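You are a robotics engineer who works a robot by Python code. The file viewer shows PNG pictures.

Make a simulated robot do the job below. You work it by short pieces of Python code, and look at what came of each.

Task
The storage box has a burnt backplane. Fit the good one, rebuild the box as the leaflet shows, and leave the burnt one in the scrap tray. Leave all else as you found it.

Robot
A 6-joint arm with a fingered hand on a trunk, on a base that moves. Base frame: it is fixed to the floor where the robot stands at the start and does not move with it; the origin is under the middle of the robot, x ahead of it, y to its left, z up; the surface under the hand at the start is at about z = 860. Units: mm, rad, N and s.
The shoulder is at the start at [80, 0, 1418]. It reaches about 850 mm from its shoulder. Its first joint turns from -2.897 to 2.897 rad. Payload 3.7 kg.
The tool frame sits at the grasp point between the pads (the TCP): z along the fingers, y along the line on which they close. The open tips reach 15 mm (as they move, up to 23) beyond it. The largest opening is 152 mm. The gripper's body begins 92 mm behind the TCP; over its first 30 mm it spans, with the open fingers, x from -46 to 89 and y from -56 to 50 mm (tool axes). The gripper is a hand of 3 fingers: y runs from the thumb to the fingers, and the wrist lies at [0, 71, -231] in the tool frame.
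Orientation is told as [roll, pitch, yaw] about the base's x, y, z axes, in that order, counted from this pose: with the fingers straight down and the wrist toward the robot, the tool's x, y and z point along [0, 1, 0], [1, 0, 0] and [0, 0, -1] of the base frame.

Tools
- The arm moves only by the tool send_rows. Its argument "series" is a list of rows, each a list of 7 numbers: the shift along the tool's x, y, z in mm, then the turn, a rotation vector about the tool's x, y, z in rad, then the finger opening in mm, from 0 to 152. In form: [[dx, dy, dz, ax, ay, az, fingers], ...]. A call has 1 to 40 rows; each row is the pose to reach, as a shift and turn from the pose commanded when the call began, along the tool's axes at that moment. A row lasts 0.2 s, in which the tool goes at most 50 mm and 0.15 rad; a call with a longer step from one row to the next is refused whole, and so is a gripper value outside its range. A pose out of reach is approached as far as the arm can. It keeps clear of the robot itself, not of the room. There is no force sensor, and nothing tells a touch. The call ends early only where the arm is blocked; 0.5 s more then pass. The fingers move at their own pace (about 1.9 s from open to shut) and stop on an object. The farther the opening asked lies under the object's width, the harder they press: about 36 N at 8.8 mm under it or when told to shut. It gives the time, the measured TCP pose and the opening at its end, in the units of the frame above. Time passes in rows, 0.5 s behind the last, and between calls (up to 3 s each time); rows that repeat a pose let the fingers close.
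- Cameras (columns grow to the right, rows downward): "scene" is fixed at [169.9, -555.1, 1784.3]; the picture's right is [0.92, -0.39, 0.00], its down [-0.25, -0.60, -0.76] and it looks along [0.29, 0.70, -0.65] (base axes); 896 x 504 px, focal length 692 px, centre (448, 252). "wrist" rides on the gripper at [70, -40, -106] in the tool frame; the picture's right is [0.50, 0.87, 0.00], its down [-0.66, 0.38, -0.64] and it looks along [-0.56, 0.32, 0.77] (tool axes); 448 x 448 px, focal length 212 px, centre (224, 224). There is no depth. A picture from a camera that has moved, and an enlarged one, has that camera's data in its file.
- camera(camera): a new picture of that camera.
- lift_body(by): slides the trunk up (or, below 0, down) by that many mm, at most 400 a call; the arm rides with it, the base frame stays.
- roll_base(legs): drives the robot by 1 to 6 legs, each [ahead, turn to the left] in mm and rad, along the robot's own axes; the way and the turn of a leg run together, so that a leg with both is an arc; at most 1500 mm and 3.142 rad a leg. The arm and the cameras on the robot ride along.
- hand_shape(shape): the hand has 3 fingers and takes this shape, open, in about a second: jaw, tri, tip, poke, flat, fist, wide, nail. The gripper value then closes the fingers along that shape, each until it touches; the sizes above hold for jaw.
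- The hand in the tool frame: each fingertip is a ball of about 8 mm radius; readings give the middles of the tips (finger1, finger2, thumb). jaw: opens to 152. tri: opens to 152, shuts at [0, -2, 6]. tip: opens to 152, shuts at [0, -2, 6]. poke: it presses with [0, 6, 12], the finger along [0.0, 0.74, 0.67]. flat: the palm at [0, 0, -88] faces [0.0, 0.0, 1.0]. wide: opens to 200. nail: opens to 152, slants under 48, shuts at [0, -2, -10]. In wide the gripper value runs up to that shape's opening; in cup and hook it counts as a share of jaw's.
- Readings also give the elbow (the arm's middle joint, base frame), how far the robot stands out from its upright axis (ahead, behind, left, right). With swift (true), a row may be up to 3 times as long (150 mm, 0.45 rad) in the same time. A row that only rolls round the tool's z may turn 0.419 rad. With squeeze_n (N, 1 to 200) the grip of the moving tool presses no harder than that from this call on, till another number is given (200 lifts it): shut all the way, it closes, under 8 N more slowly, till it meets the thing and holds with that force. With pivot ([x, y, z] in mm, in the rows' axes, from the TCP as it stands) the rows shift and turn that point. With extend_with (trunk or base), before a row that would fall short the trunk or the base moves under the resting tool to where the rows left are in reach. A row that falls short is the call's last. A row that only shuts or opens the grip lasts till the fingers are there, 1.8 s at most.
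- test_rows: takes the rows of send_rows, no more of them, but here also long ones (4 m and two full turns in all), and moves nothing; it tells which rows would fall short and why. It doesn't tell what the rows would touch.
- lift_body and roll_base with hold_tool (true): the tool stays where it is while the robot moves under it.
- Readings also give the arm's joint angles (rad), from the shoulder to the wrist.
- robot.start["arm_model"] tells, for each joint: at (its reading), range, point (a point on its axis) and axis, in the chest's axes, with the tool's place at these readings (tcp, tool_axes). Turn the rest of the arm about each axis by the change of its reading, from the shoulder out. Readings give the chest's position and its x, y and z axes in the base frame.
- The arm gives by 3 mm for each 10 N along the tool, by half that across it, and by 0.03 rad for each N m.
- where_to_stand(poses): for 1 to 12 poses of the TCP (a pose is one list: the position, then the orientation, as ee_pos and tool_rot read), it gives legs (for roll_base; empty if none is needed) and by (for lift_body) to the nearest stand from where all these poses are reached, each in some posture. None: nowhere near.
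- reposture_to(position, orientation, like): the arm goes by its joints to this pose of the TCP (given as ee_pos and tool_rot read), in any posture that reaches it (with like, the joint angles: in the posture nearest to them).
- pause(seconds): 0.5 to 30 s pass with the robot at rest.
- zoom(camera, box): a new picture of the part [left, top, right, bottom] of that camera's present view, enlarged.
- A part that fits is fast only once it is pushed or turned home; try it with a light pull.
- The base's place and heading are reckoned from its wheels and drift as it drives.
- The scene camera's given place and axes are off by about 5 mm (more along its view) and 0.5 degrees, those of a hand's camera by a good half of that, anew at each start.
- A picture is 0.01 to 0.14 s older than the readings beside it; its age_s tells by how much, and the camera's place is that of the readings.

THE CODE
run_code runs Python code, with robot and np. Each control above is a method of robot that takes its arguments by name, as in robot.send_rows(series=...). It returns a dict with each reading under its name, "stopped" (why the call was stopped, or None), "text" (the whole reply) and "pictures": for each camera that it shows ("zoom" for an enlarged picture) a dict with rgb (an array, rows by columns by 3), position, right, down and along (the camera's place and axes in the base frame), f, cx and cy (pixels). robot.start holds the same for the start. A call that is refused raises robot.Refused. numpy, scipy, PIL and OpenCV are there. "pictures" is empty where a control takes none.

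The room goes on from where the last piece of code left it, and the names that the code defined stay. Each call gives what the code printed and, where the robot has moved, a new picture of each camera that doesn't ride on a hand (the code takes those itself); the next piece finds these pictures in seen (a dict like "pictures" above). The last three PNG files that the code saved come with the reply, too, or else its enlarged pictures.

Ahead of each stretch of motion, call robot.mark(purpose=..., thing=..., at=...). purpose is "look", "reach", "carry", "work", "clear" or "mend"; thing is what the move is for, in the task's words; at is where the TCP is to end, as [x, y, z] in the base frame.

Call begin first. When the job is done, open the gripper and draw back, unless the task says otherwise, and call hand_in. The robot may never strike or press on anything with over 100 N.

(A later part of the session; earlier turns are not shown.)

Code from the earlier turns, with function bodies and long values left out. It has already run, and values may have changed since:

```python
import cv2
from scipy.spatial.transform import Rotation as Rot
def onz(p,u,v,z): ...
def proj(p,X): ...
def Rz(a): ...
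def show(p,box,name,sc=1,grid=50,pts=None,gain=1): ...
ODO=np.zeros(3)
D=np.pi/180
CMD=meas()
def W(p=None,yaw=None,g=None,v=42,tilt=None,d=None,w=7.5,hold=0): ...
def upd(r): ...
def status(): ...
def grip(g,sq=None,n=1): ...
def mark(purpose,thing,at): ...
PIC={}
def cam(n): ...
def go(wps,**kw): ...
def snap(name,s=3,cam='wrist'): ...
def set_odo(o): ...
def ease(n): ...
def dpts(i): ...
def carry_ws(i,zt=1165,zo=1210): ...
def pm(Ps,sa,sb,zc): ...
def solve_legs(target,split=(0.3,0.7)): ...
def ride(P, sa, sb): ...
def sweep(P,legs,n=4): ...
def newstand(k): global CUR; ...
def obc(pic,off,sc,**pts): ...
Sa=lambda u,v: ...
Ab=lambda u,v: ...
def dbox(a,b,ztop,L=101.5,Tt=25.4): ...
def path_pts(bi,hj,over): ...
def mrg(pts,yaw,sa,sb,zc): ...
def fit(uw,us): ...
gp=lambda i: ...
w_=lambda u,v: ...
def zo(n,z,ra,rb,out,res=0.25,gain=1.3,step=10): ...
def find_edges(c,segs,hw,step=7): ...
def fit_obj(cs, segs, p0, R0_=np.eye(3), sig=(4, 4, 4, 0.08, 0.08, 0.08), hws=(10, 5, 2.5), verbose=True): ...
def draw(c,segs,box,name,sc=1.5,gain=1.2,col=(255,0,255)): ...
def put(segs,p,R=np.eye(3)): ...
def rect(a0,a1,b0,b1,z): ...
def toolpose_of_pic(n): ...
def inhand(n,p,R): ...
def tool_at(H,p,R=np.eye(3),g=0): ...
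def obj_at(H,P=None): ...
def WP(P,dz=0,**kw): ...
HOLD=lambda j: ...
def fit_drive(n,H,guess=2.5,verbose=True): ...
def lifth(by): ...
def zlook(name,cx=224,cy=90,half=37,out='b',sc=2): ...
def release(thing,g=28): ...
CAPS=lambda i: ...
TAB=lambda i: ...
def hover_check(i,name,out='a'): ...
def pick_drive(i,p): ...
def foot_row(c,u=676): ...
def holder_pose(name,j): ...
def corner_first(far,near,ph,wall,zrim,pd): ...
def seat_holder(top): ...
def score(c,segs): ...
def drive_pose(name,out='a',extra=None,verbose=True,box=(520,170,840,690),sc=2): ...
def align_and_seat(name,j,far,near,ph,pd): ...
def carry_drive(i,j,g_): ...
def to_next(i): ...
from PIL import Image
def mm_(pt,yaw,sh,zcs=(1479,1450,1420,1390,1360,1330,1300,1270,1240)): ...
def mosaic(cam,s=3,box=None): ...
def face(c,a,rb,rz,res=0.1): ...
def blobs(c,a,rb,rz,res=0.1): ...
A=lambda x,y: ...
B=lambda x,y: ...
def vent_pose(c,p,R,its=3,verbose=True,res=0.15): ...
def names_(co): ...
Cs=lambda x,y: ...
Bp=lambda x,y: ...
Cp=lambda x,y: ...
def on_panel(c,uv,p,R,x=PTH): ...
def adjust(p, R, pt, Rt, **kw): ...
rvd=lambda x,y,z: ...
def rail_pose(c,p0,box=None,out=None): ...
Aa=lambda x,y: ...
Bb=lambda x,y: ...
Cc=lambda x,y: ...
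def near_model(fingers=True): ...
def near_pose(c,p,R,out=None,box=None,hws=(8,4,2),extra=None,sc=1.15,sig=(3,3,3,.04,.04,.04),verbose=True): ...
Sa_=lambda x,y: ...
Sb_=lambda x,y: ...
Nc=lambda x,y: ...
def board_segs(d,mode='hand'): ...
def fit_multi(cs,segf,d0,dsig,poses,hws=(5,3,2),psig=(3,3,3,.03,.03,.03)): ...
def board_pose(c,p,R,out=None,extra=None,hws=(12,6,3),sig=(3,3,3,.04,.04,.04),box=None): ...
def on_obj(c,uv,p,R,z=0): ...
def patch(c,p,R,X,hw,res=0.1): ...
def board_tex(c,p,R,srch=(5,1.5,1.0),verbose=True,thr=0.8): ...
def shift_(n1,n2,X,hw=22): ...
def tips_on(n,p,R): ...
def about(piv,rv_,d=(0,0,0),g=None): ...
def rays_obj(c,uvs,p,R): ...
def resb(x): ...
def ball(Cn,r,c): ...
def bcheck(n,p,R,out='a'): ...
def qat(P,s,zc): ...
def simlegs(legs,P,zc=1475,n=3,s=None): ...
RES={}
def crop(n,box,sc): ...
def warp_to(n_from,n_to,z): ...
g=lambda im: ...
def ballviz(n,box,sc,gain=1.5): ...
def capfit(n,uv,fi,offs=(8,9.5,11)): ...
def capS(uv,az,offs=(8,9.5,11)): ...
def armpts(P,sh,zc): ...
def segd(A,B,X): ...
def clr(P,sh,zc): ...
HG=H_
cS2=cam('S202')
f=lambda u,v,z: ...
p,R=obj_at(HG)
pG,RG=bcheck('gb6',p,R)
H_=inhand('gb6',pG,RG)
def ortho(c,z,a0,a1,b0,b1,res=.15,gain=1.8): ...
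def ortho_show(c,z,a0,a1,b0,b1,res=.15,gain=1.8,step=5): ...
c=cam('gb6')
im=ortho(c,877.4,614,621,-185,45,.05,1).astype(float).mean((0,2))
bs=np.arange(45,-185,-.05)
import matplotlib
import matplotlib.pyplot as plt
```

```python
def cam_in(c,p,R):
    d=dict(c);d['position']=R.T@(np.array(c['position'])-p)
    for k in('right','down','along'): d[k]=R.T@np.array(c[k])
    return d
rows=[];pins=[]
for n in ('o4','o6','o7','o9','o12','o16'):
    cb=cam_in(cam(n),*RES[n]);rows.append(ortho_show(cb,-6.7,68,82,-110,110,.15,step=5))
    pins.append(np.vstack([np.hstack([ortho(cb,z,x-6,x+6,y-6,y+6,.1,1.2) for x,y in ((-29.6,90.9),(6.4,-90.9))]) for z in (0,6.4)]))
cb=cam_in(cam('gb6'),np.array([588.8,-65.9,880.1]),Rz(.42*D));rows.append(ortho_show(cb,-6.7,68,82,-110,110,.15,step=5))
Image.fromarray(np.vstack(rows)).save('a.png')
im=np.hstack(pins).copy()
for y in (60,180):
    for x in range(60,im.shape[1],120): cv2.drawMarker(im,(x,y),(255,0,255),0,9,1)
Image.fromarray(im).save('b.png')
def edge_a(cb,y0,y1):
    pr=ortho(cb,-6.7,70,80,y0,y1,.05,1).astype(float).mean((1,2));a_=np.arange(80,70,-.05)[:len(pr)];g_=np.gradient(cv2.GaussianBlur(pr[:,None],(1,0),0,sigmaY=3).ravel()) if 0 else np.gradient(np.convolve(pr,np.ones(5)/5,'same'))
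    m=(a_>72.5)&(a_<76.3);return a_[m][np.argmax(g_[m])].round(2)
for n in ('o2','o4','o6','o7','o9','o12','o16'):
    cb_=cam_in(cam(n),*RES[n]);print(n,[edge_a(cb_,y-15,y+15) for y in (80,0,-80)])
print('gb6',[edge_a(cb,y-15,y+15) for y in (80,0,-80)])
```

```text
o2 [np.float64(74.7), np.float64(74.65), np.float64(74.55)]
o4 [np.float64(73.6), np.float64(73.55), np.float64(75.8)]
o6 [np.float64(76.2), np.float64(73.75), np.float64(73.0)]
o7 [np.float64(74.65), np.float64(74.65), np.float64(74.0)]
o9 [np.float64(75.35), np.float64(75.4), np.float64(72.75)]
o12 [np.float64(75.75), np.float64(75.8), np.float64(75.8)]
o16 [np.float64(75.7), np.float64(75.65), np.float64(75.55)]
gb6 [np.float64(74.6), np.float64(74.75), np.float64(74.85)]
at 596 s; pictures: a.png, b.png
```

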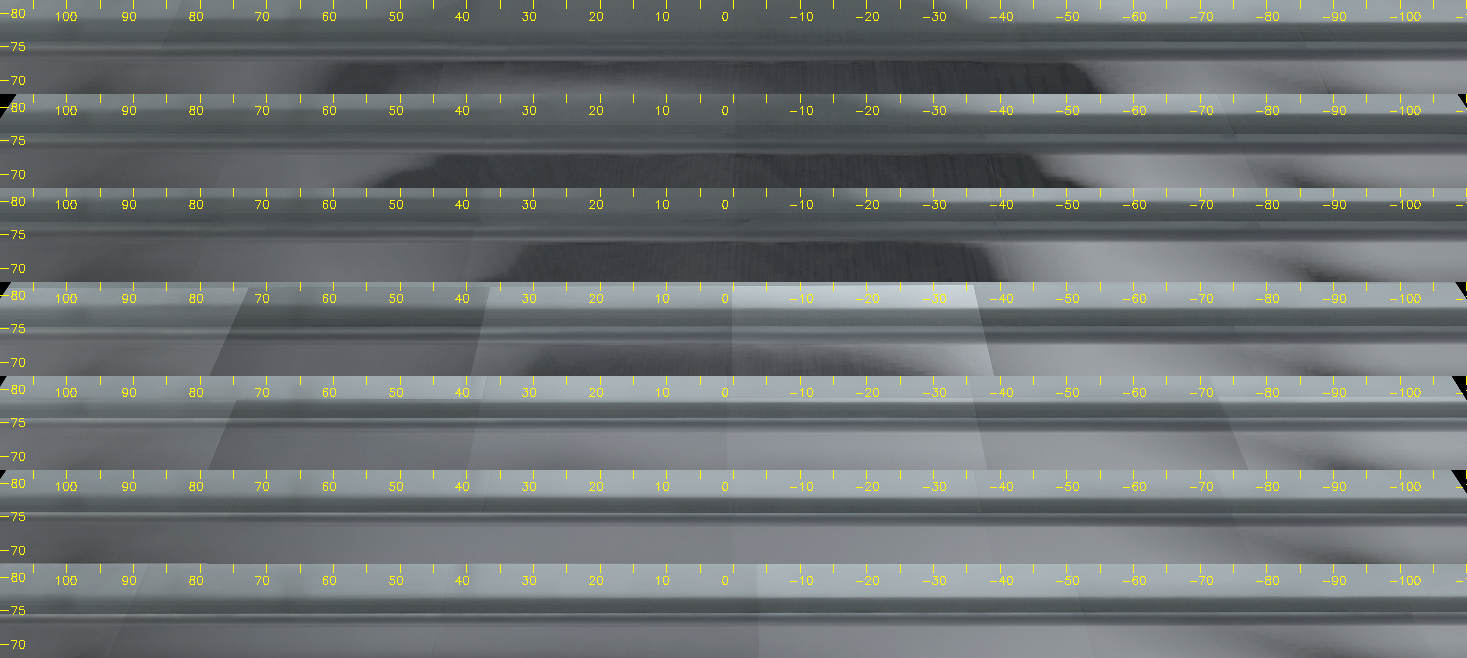

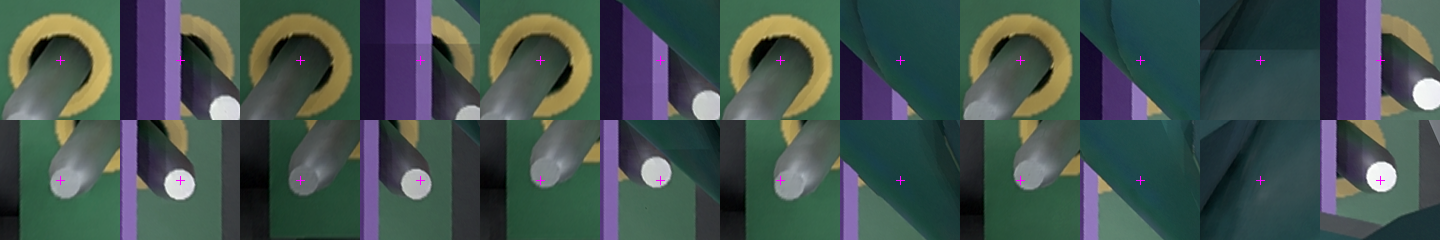

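```python
HG=H_
SEAT=np.array([588.5,-65.9,880.1]);RSEAT=Rz(.5*D)
Pn=adjust(pG,RG,[588.5,-65.9,891.4],Rz(.42*D));print(Pn)
go([WP(Pn,50,v=6),WP(Pn,8,v=16),WP(Pn,0,v=5)],smooth=1.4)
p,R=obj_at(HG);pG,RG=bcheck('gb7',p,R,out='b');H_=inhand('gb7',pG,RG);print(H_[0],HG[0],Rot.from_matrix(H_[1]@HG[1].T).as_rotvec()/D)
def seatview(n,out='a'):
    cb=cam_in(cam(n),SEAT,RSEAT);print('edge',[edge_a(cb,y-15,y+15) for y in (80,0,-80)])
    c6=cam_in(cam('gb6'),SEAT,RSEAT)
    Image.fromarray(np.vstack([np.hstack([ortho_show(c_,-6.8,40,66,y-13,y+13,.05,2.2,step=2) for y in (105,-105)]) for c_ in (c6,cb)])).save(out+'.png')
seatview('gb7')
```

```text
[ 582.64  -65.17  893.85 -118.42   -0.89    2.43    5.  ]
rows 7 min margin 0.42 at row 0 [ 583.26  -68.67  948.3  -118.48] q [0.31, -0.09, 0.0, 1.98, 0.61, -1.59, 2.1] max dq 0.06
t 597.9 stop None meas [ 582.99  -66.32  893.39 -118.47   -0.98    2.24    7.7 ] err [ 0.35 -1.15 -0.46 -0.06 -0.09 -0.19] trunk 1475.8 q [0.305, -0.099, 0.0, 1.777, 0.614, -1.419, 1.993] tips [[13.0, 6.6, -9.3], [-2.9, 1.9, -15.5], [-0.1, -12.9, -8.8]]
board [587.81 -66.58 890.9 ] [-0.34 -0.07  0.3 ] n 12 inl 12 med 0.35
rel [-5.14  0.13  2.64]
[[3.5, -11.8, 11.7], [-8.0, 0.0, 18.3], [1.3, 11.6, 11.1]]
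[ 4.65 -2.42  2.43] [ 4.62 -2.42  2.44] [ 0.02  0.04 -0.03]
edge [np.float64(74.4), np.float64(74.3), np.float64(74.25)]
at 598 s; pictures: scene, b.png, a.png
```

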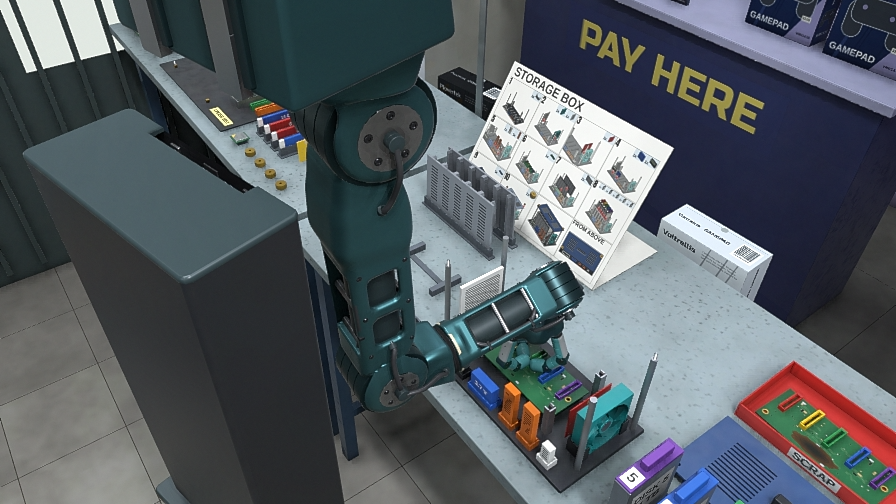

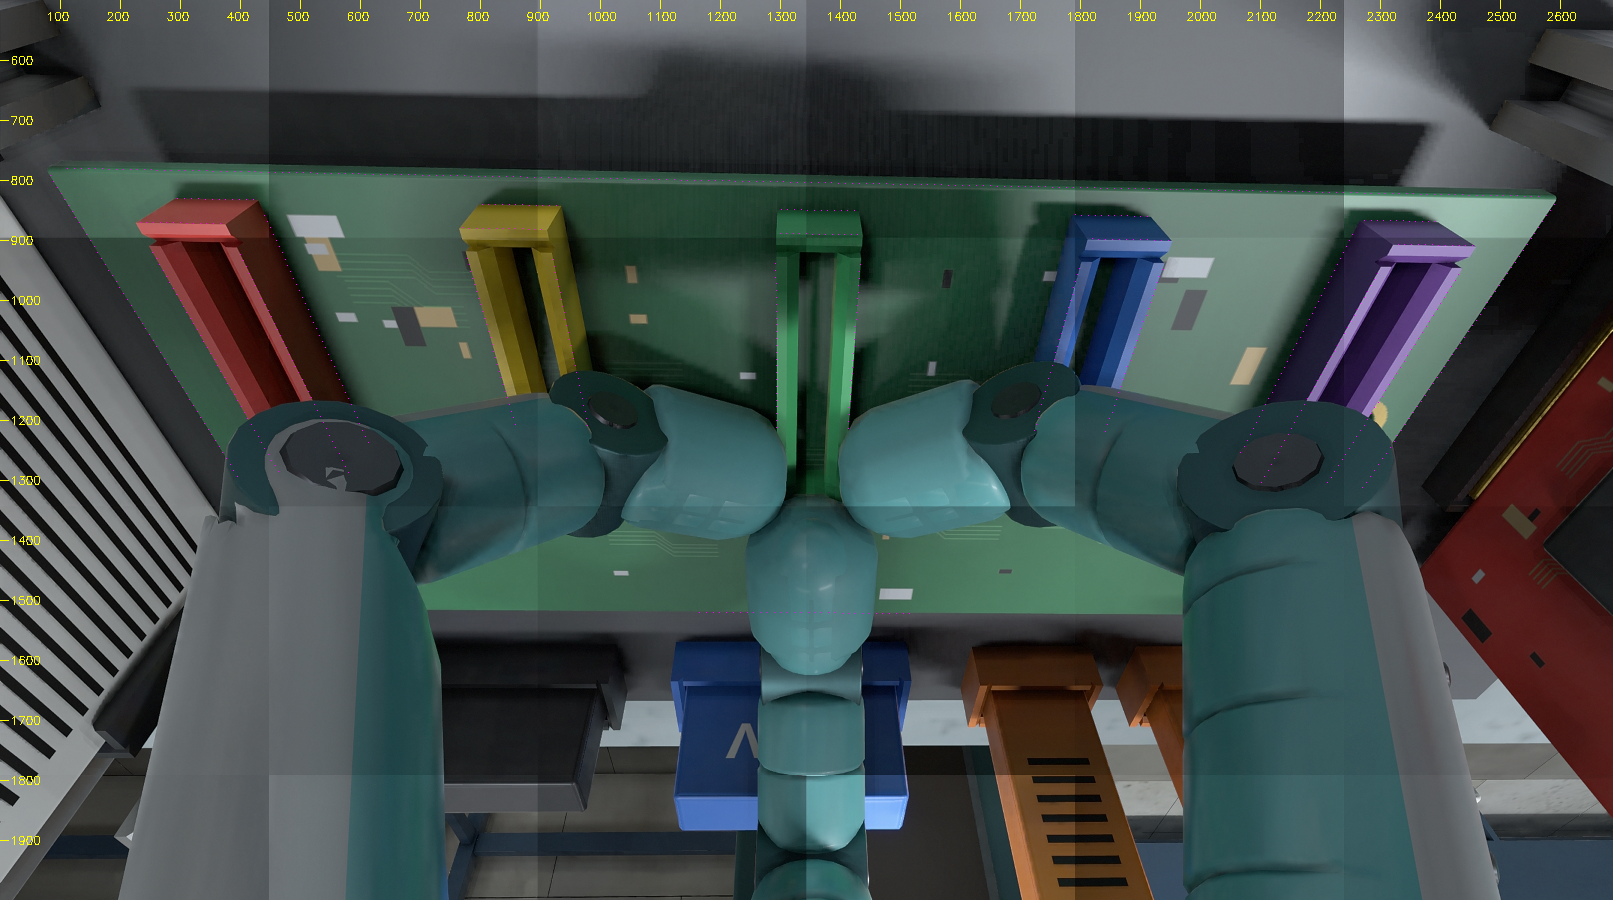

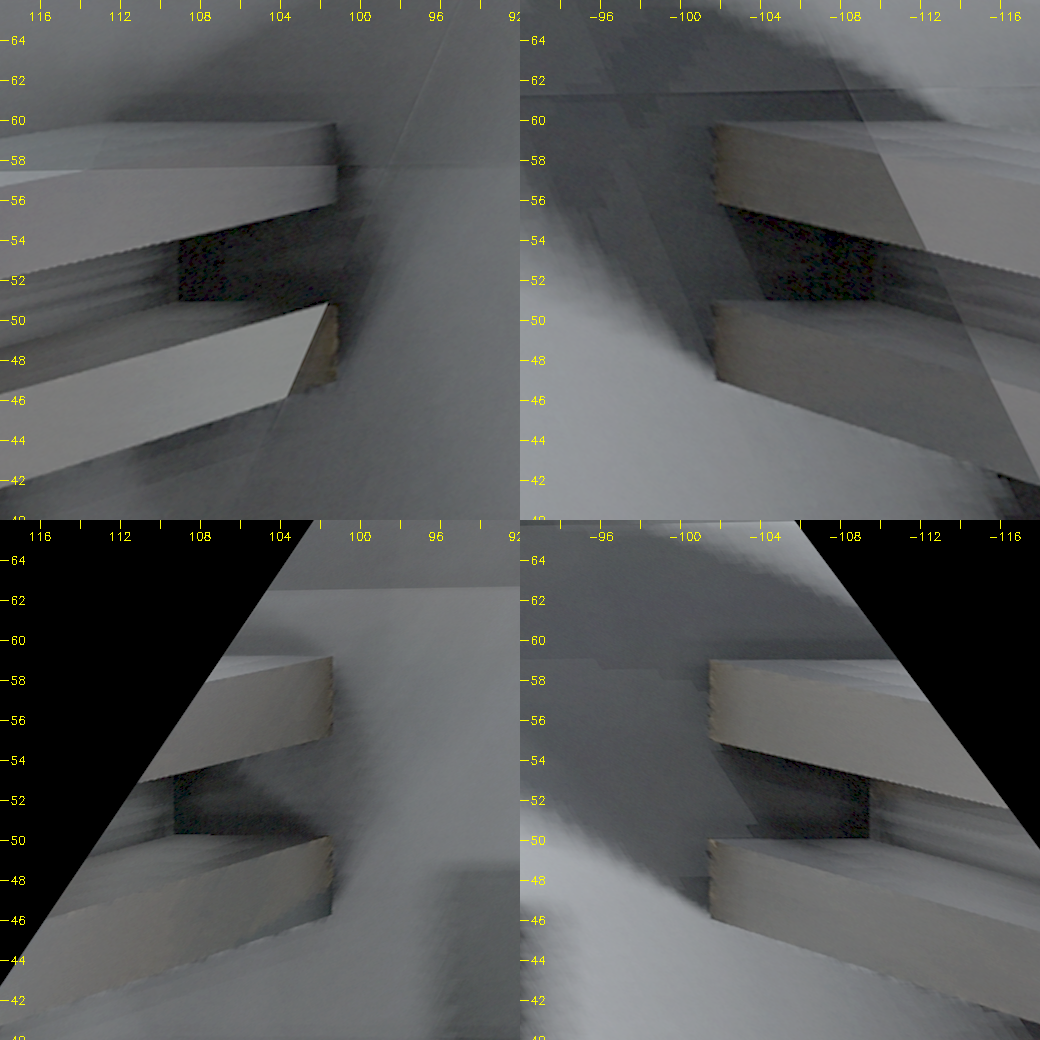

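```python
HG=H_
Pn=CMD+[-.1,.8,0,.1,.2,0,0]
go([WP(Pn,-1,v=1.2),WP(Pn,-7,v=2)],smooth=.8)
p,R=obj_at(HG);pG,RG=bcheck('gb8',p,R,out='b');H_=inhand('gb8',pG,RG);print(H_[0],HG[0],Rot.from_matrix(H_[1]@HG[1].T).as_rotvec()/D)
m=snap('S203',6,'scene');show(m,(2800,1950,3600,2600),'a',sc=1.6,grid=100,gain=1.3)
```

```text
rows 5 min margin 0.59 at row 0 [ 582.59  -64.74  893.31 -118.36] q [0.3, -0.1, 0.0, 1.77, 0.62, -1.42, 2.0] max dq 0.01
t 599.6 stop None meas [ 581.71  -64.53  886.43 -118.4    -0.93    2.4     7.6 ] err [-0.84 -0.16 -0.42 -0.09 -0.23 -0.03] trunk 1475.8 q [0.3, -0.099, 0.0, 1.752, 0.616, -1.398, 1.984] tips [[13.0, 6.6, -9.3], [-2.9, 1.9, -15.5], [-0.1, -12.9, -8.8]]
board [586.98 -64.94 883.69] [-2.37 -0.01  0.4 ] n 13 inl 13 med 0.30
rel [-5.15  0.24  2.72]
[[3.5, -12.1, 11.4], [-8.0, -0.5, 18.4], [1.3, 11.3, 11.6]]
[ 4.73 -2.32  2.51] [ 4.65 -2.42  2.43] [-1.82  1.07  0.1 ]
at 600 s; pictures: scene, b.png, a.png
```

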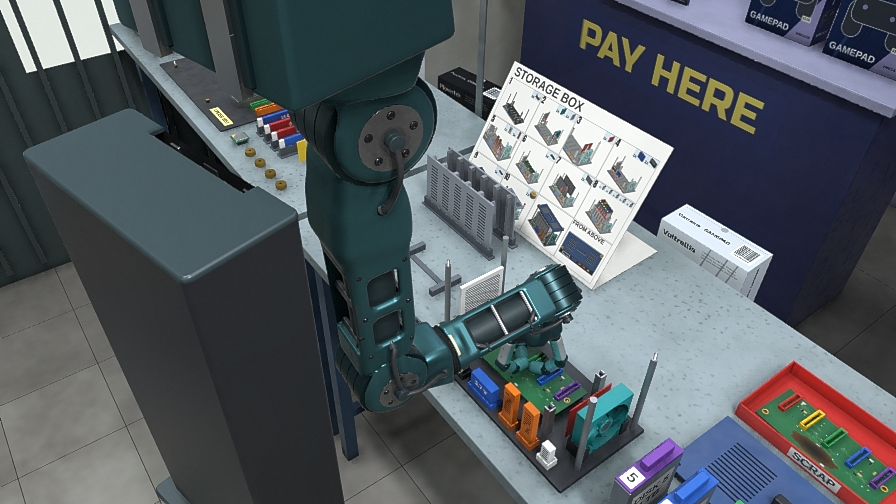

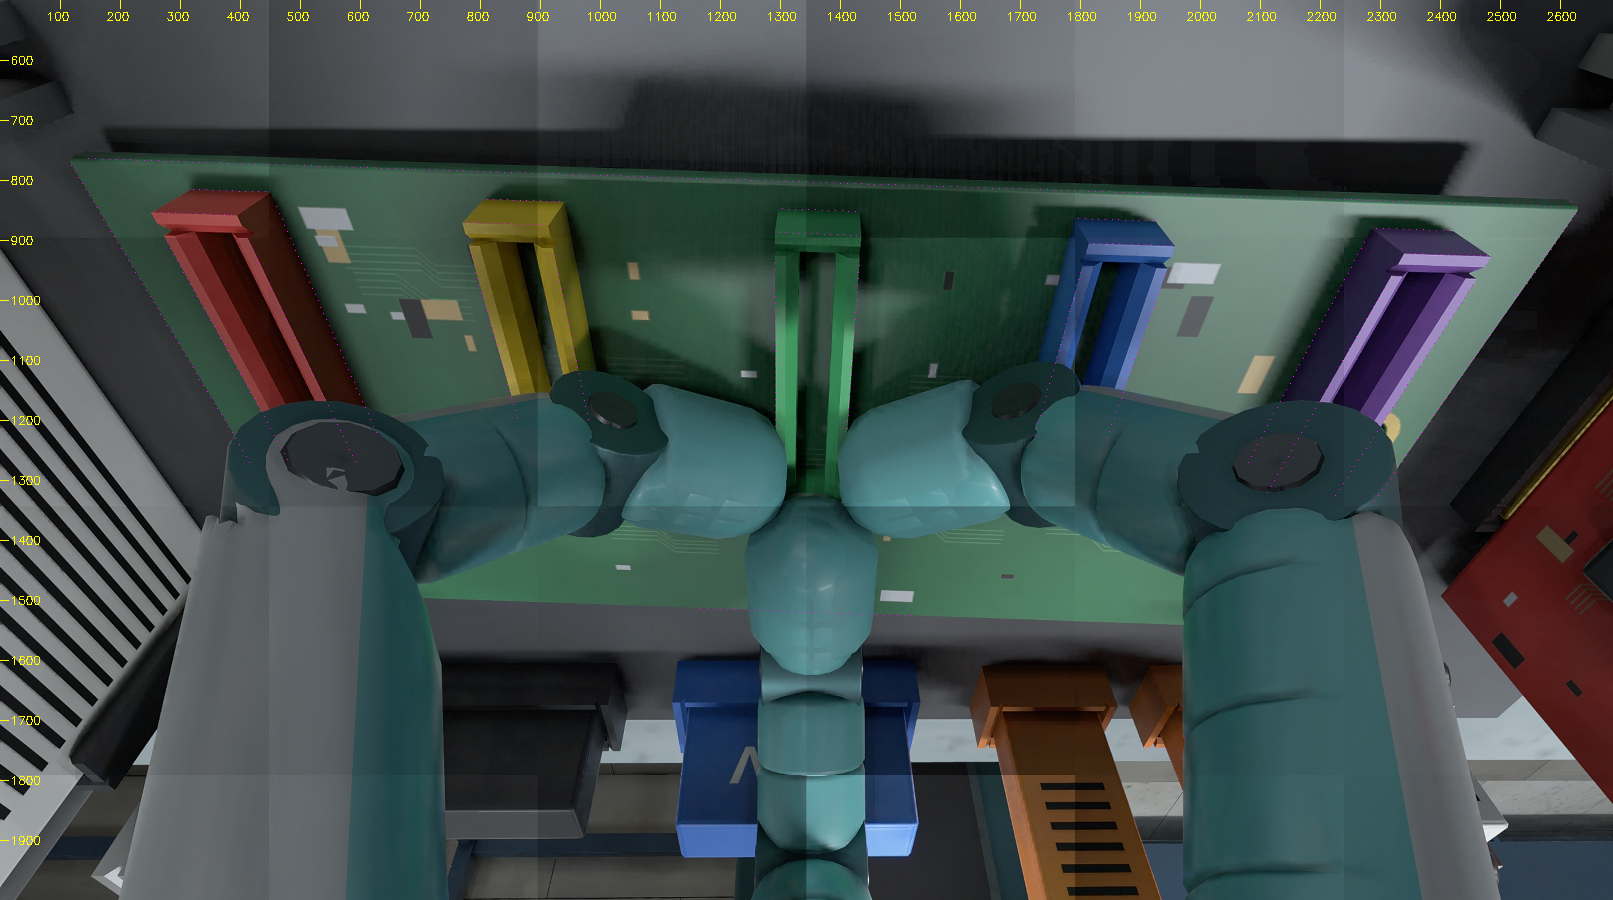

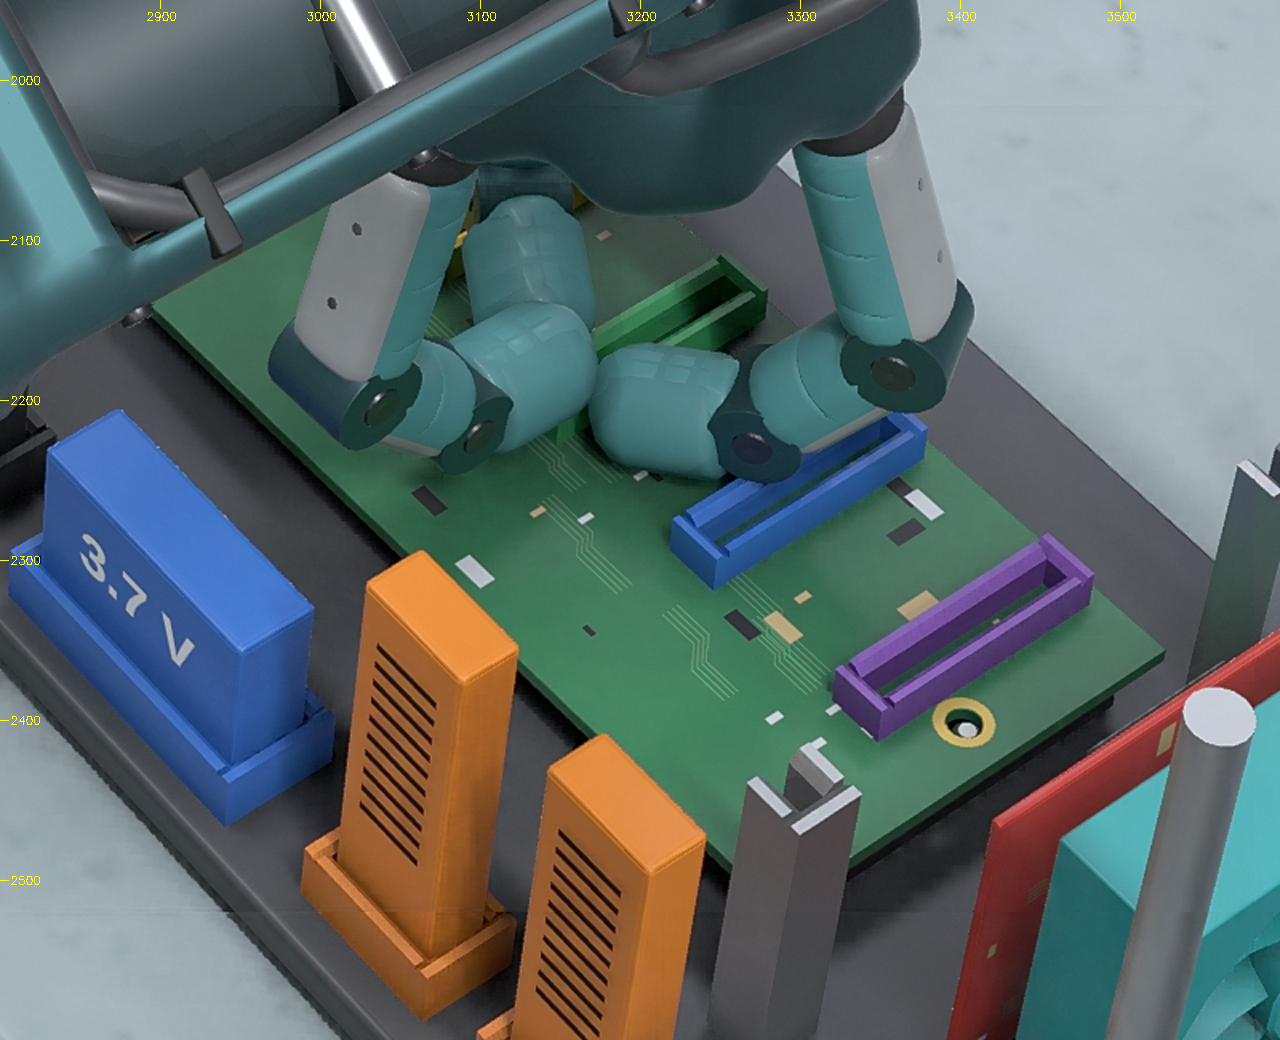

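```python
HG=H_
Pn=CMD+[.2,-.9,0,0,0,0,0]
go([WP(Pn,-1,v=1),WP(Pn,-5.5,v=1.5)],smooth=.8)
p,R=obj_at(HG);pG,RG=bcheck('gb9',np.array([587.5,-65.6,880]),Rz(.4*D),out='b');H_=inhand('gb9',pG,RG);print(H_[0],HG[0],Rot.from_matrix(H_[1]@HG[1].T).as_rotvec()/D)
m=snap('S204',6,'scene');show(m,(2800,1950,3600,2600),'a',sc=1.6,grid=100,gain=1.3)
```

```text
rows 6 min margin 0.61 at row 0 [ 582.62  -64.71  886.48 -118.32] q [0.3, -0.1, 0.0, 1.75, 0.62, -1.4, 1.98] max dq 0.01
t 601.3 stop None meas [ 583.2   -66.48  881.76 -118.39   -0.75    2.58    7.7 ] err [ 0.46 -1.21  0.41 -0.07 -0.05  0.16] trunk 1475.3 q [0.309, -0.093, 0.0, 1.728, 0.623, -1.391, 1.969] tips [[13.0, 6.6, -9.3], [-2.9, 1.3, -16.5], [-0.1, -12.9, -8.8]]
board [588.37 -66.57 879.32] [-0.09  0.04  0.37] n 12 inl 12 med 0.27
rel [-5.14  0.08  2.48]
[[3.5, -11.8, 11.5], [-7.6, 0.6, 19.1], [1.4, 11.6, 10.9]]
[ 4.64 -2.45  2.25] [ 4.73 -2.32  2.51] [ 1.96 -0.92 -0.1 ]
at 601 s; pictures: scene, b.png, a.png
```

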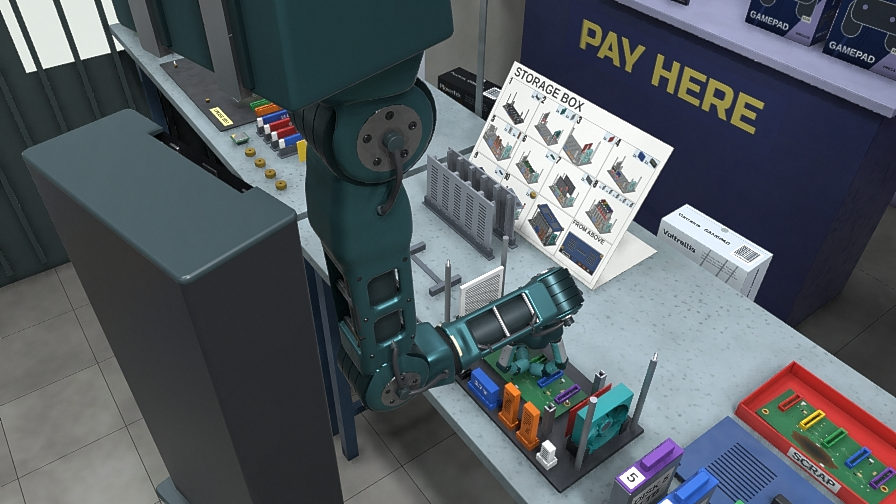

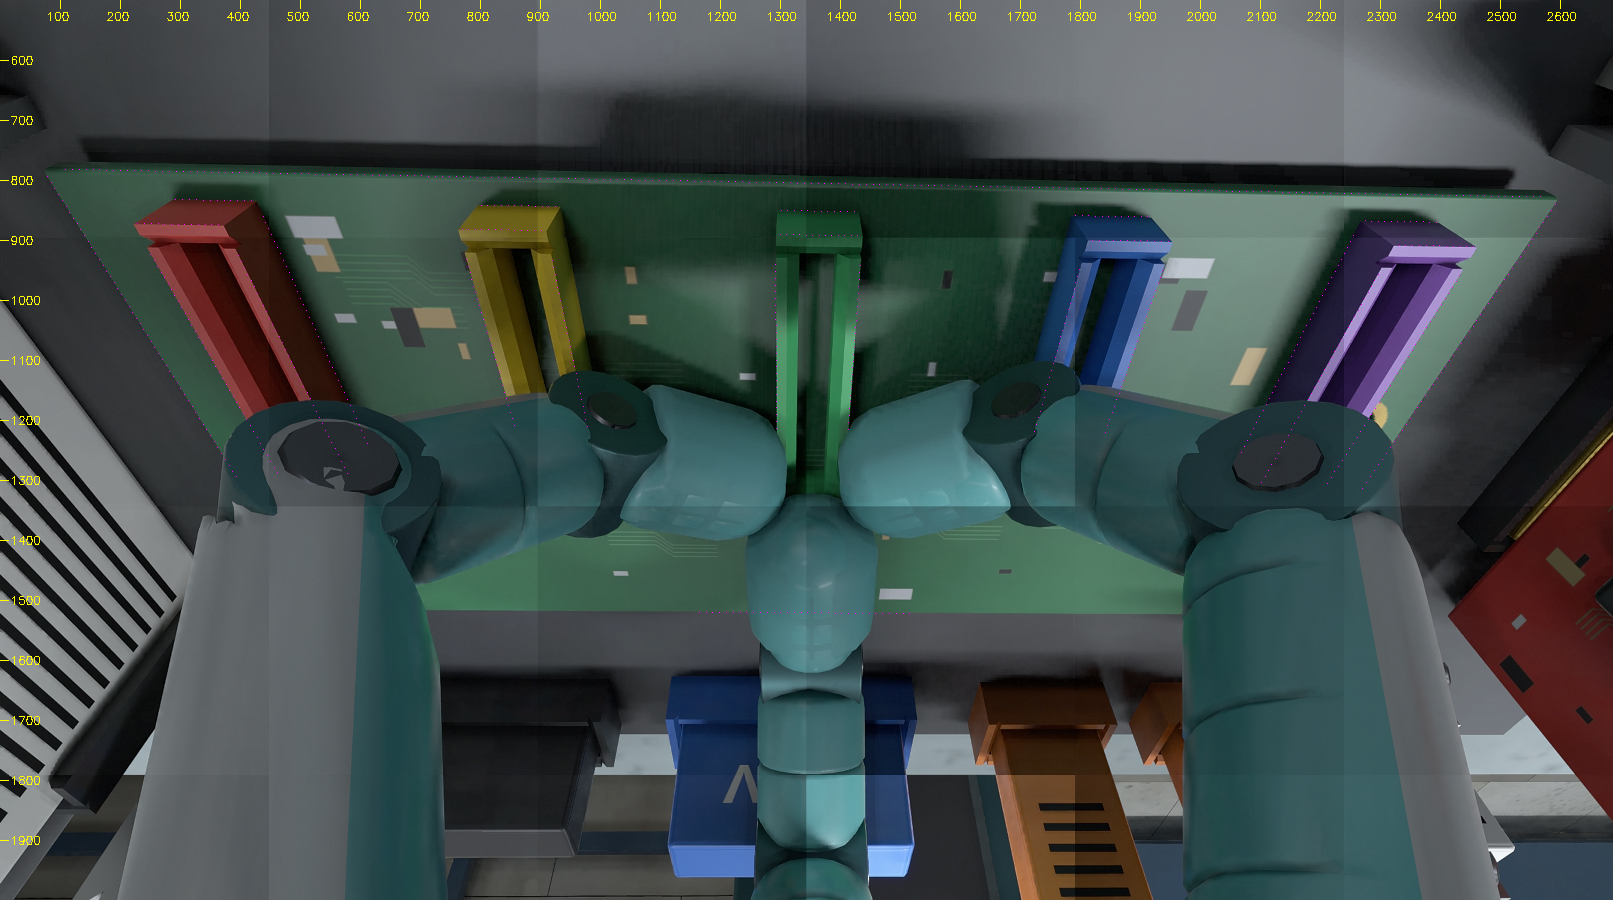

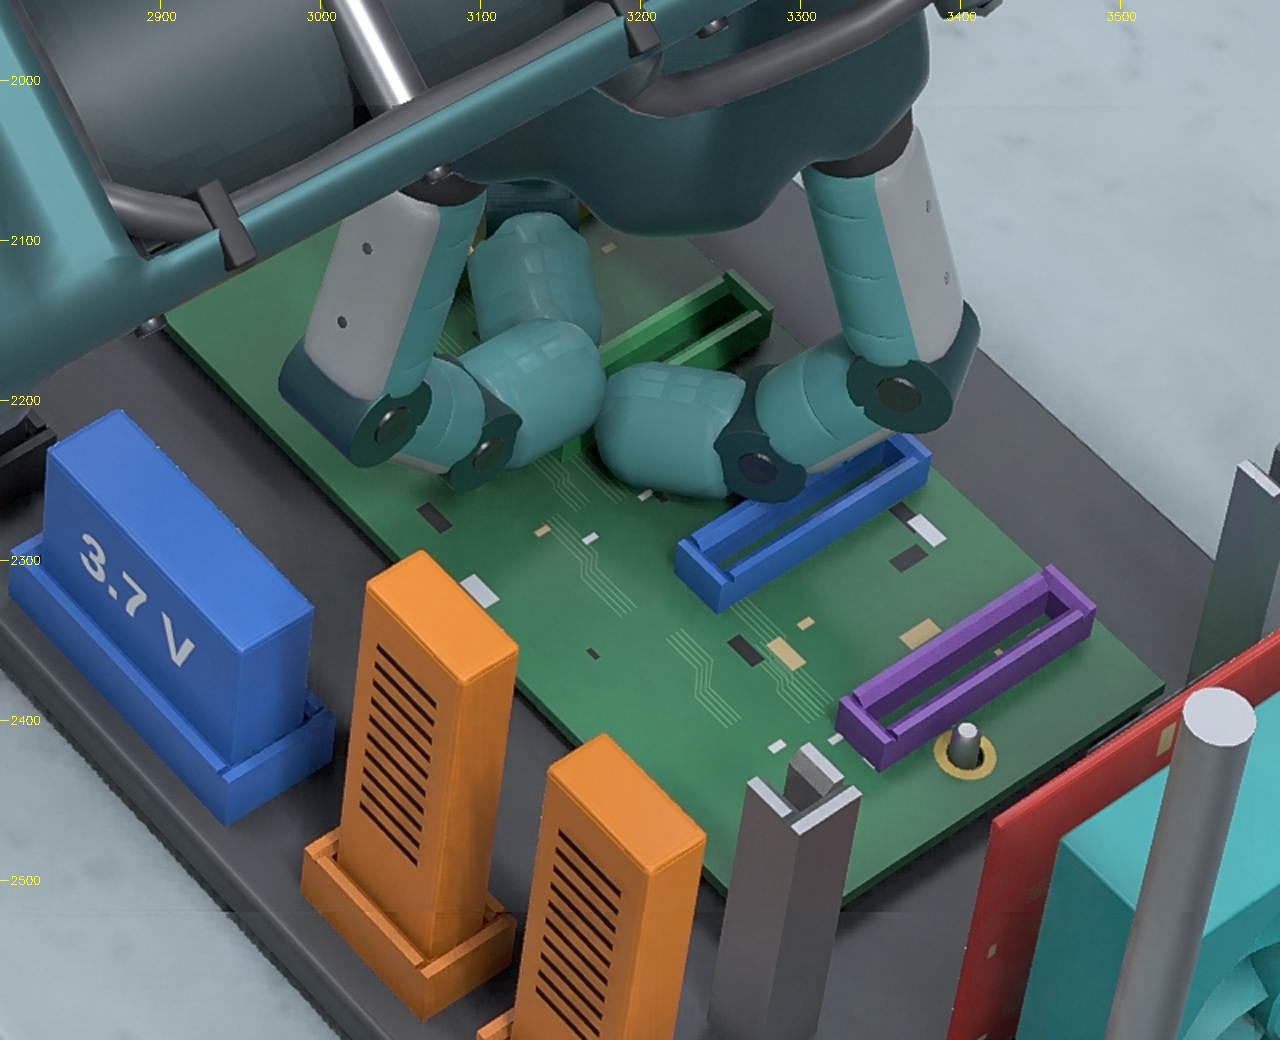

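```python
mark('work','good backplane',CMD[:3]-[0,0,3])
go([WP(CMD,-3.5,v=2),WP(CMD,0,v=4)],smooth=.5)
mark('clear','good backplane',[600,-66,968])
grip(20)
go([WP(CMD,12,v=8),W([600,-66,970],yaw=-119.6,tilt=(0,0),v=30)],smooth=1.4)
pG,RG=bcheck('gb10',np.array([588,-66,880]),Rz(.4*D),out='b')
show(PIC['gb10'],(0,0,2688,1500),'a',sc=.6,grid=200,gain=1.3)
r=robot.hand_shape(shape='jaw');upd(r);CMD[6]=152;status()
print(ODO)
```

```text
rows 4 min margin 0.62 at row 3 [ 582.74  -65.27  881.35 -118.32] q [0.31, -0.09, 0.0, 1.73, 0.62, -1.39, 1.97] max dq 0.01
t 602.6 stop None meas [ 582.54  -65.51  881.24 -118.42   -0.75    2.68    7.7 ] err [-0.2  -0.24 -0.11 -0.1  -0.06  0.25] trunk 1475.2 q [0.304, -0.093, 0.0, 1.726, 0.621, -1.388, 1.974] tips [[13.0, 6.6, -9.3], [-2.6, 1.6, -15.9], [-0.1, -12.9, -8.8]]
t 603.9 stop None meas [ 583.77  -65.88  881.7  -118.36   -0.78    2.65   20.3 ] err [ 1.03 -0.61  0.35 -0.04 -0.09  0.22] trunk 1476.3 q [0.304, -0.091, 0.0, 1.724, 0.621, -1.388, 1.972] tips [[15.7, 9.0, -9.5], [-14.4, 8.7, -11.2], [0.2, -18.5, -10.2]]
rows 6 min margin 0.40 at row 5 [ 600.   -66.   970.  -119.6] q [0.31, -0.06, 0.0, 2.02, 0.62, -1.61, 2.15] max dq 0.08
t 605.6 stop None meas [ 600.84  -66.66  970.11 -119.6    -0.18    0.07   20.3 ] err [ 0.84 -0.66  0.11 -0.   -0.18  0.07] trunk 1476.3 q [0.312, -0.052, 0.0, 2.014, 0.618, -1.611, 2.15] tips [[15.7, 9.0, -9.5], [-14.7, 8.7, -9.5], [0.2, -18.5, -10.2]]
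board [588.64 -65.71 880.24] [-0.04  0.02  0.48] n 23 inl 22 med 0.23
rel [12.11 -0.94 90.14]
[[21.2, -16.7, 99.7], [-5.0, -1.2, 99.7], [21.5, 14.8, 100.3]]
t 606.5 stop None meas [ 601.02  -66.94  969.69 -119.72   -0.16    0.08  142.6 ] err [ 1.02 -0.94 -0.31 -0.12 -0.16  0.08] trunk 1476.3 q [0.314, -0.052, 0.0, 2.012, 0.618, -1.609, 2.15] tips [[71.5, 41.1, 6.0], [-71.7, 41.1, 6.4], [-0.7, -83.3, 7.2]]
[ 3.38  0.63 -0.01]
at 607 s; pictures: scene, b.png, a.png
```

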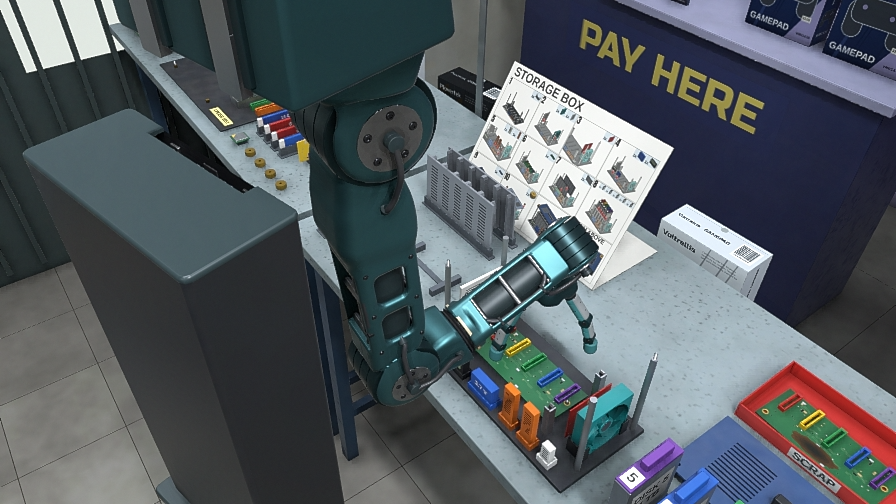

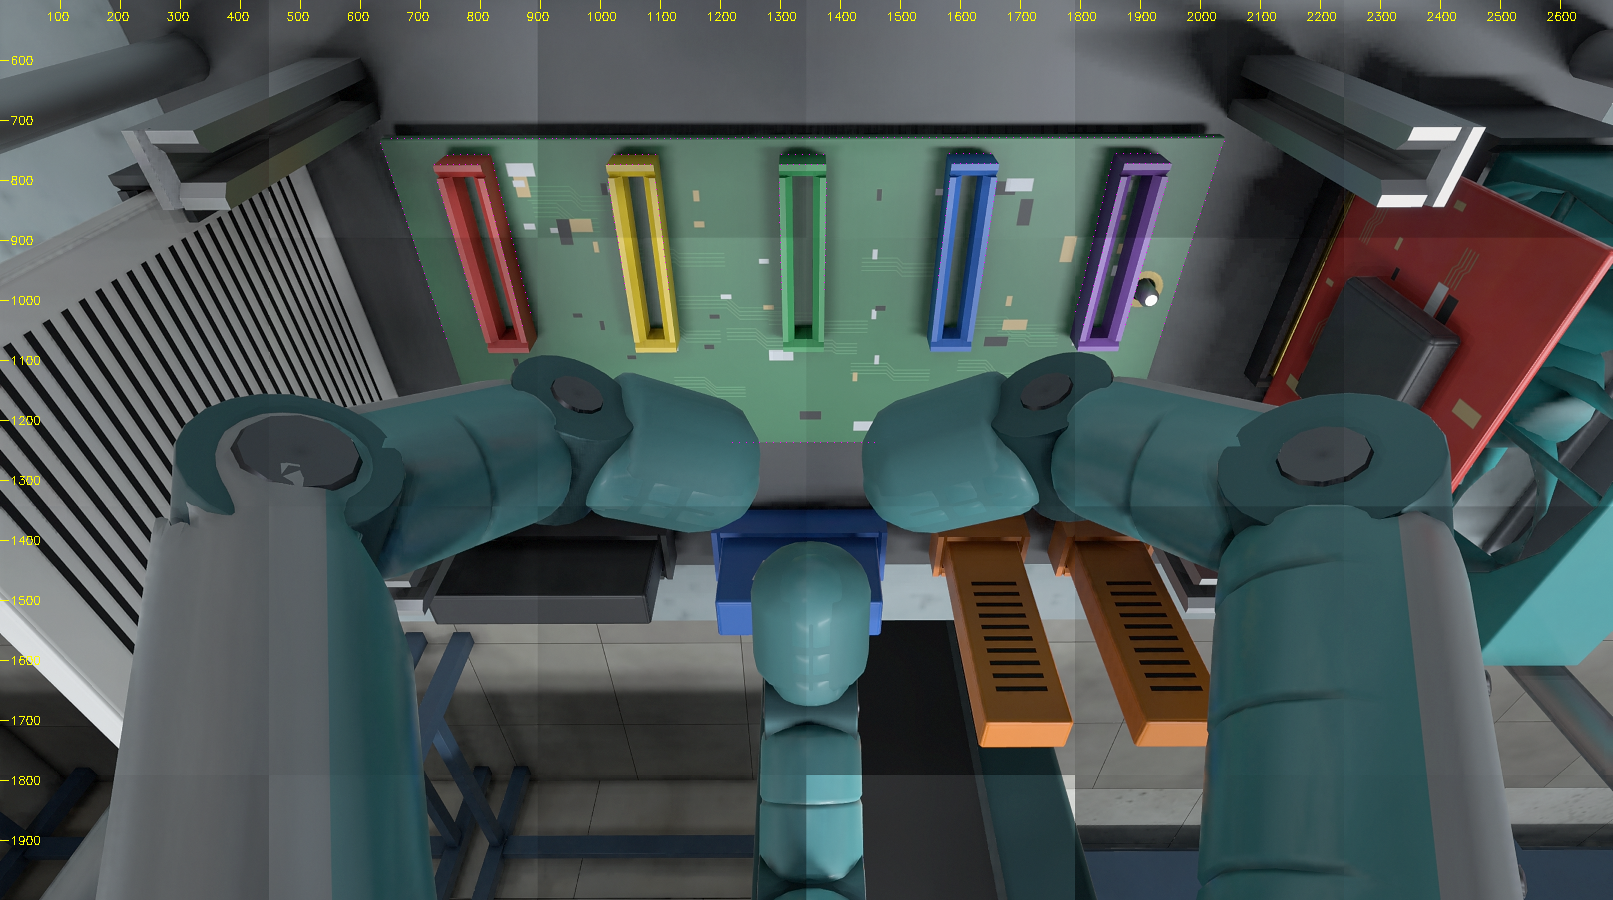

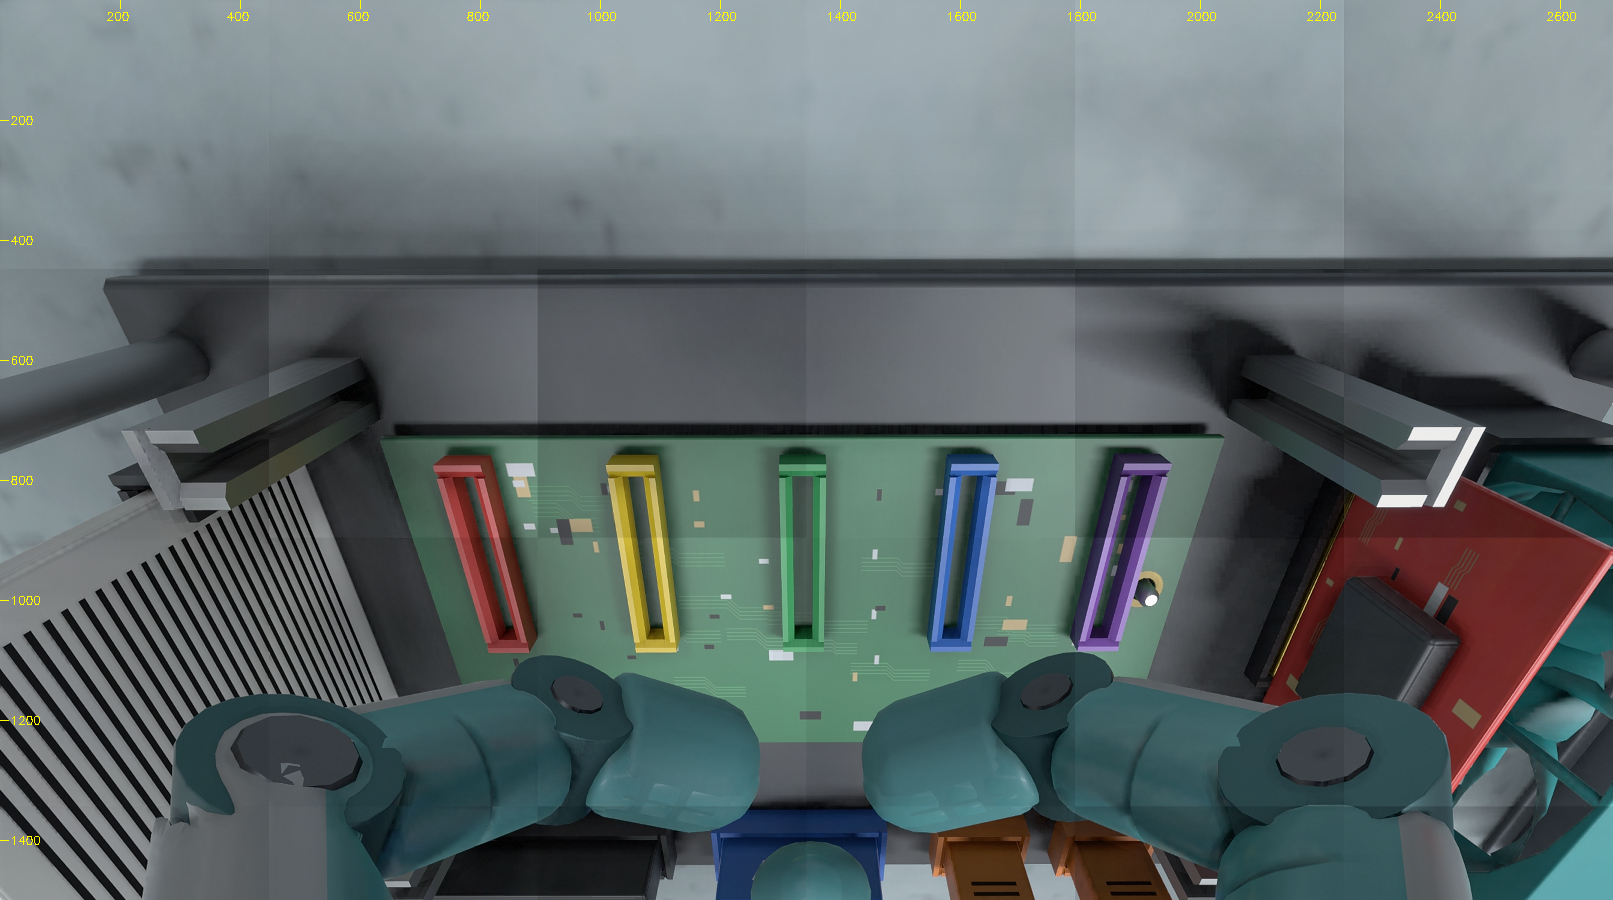

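```python
snap('gb11',6);c=cam('gb11');pG,RG=board_tex(c,pG,RG,srch=(3,1.5,1))
cc=np.array([588.4,-65.9]);ct=np.array([587.6,-69.5]);dth=-.43*D
o=ODO.copy();on=np.r_[(Rz(dth)@np.r_[o[:2]-cc,0])[:2]+ct,o[2]+dth]
set_odo(on);print(ODO,CMD)
c=cam('gb11');pG,RG=board_tex(c,np.array([587.6,-69.4,880.1]),np.eye(3),srch=(3,1.5,1))
show(PIC['gb11'],(0,400,2688,1900),'a',sc=.6,grid=200,gain=1.3)
Image.fromarray(np.vstack([np.hstack([ortho_show(c,937,a-14,a+14,b-14,b+14,.06,1.4,step=2) for b in (36,-175)]) for a in (641,534.5)])).save('b.png')
```

```text
board [588.74 -65.81 880.11] [-0.04  0.04  0.43] n 27 inl 26 med 0.15
[ 3.1   1.42 -0.01] [ 599.2   -69.69  970.   -120.03    0.      0.    152.  ]
board [587.94 -69.41 880.11] [-0.04  0.04  0.  ] n 27 inl 26 med 0.15
at 607 s; pictures: a.png, b.png
```

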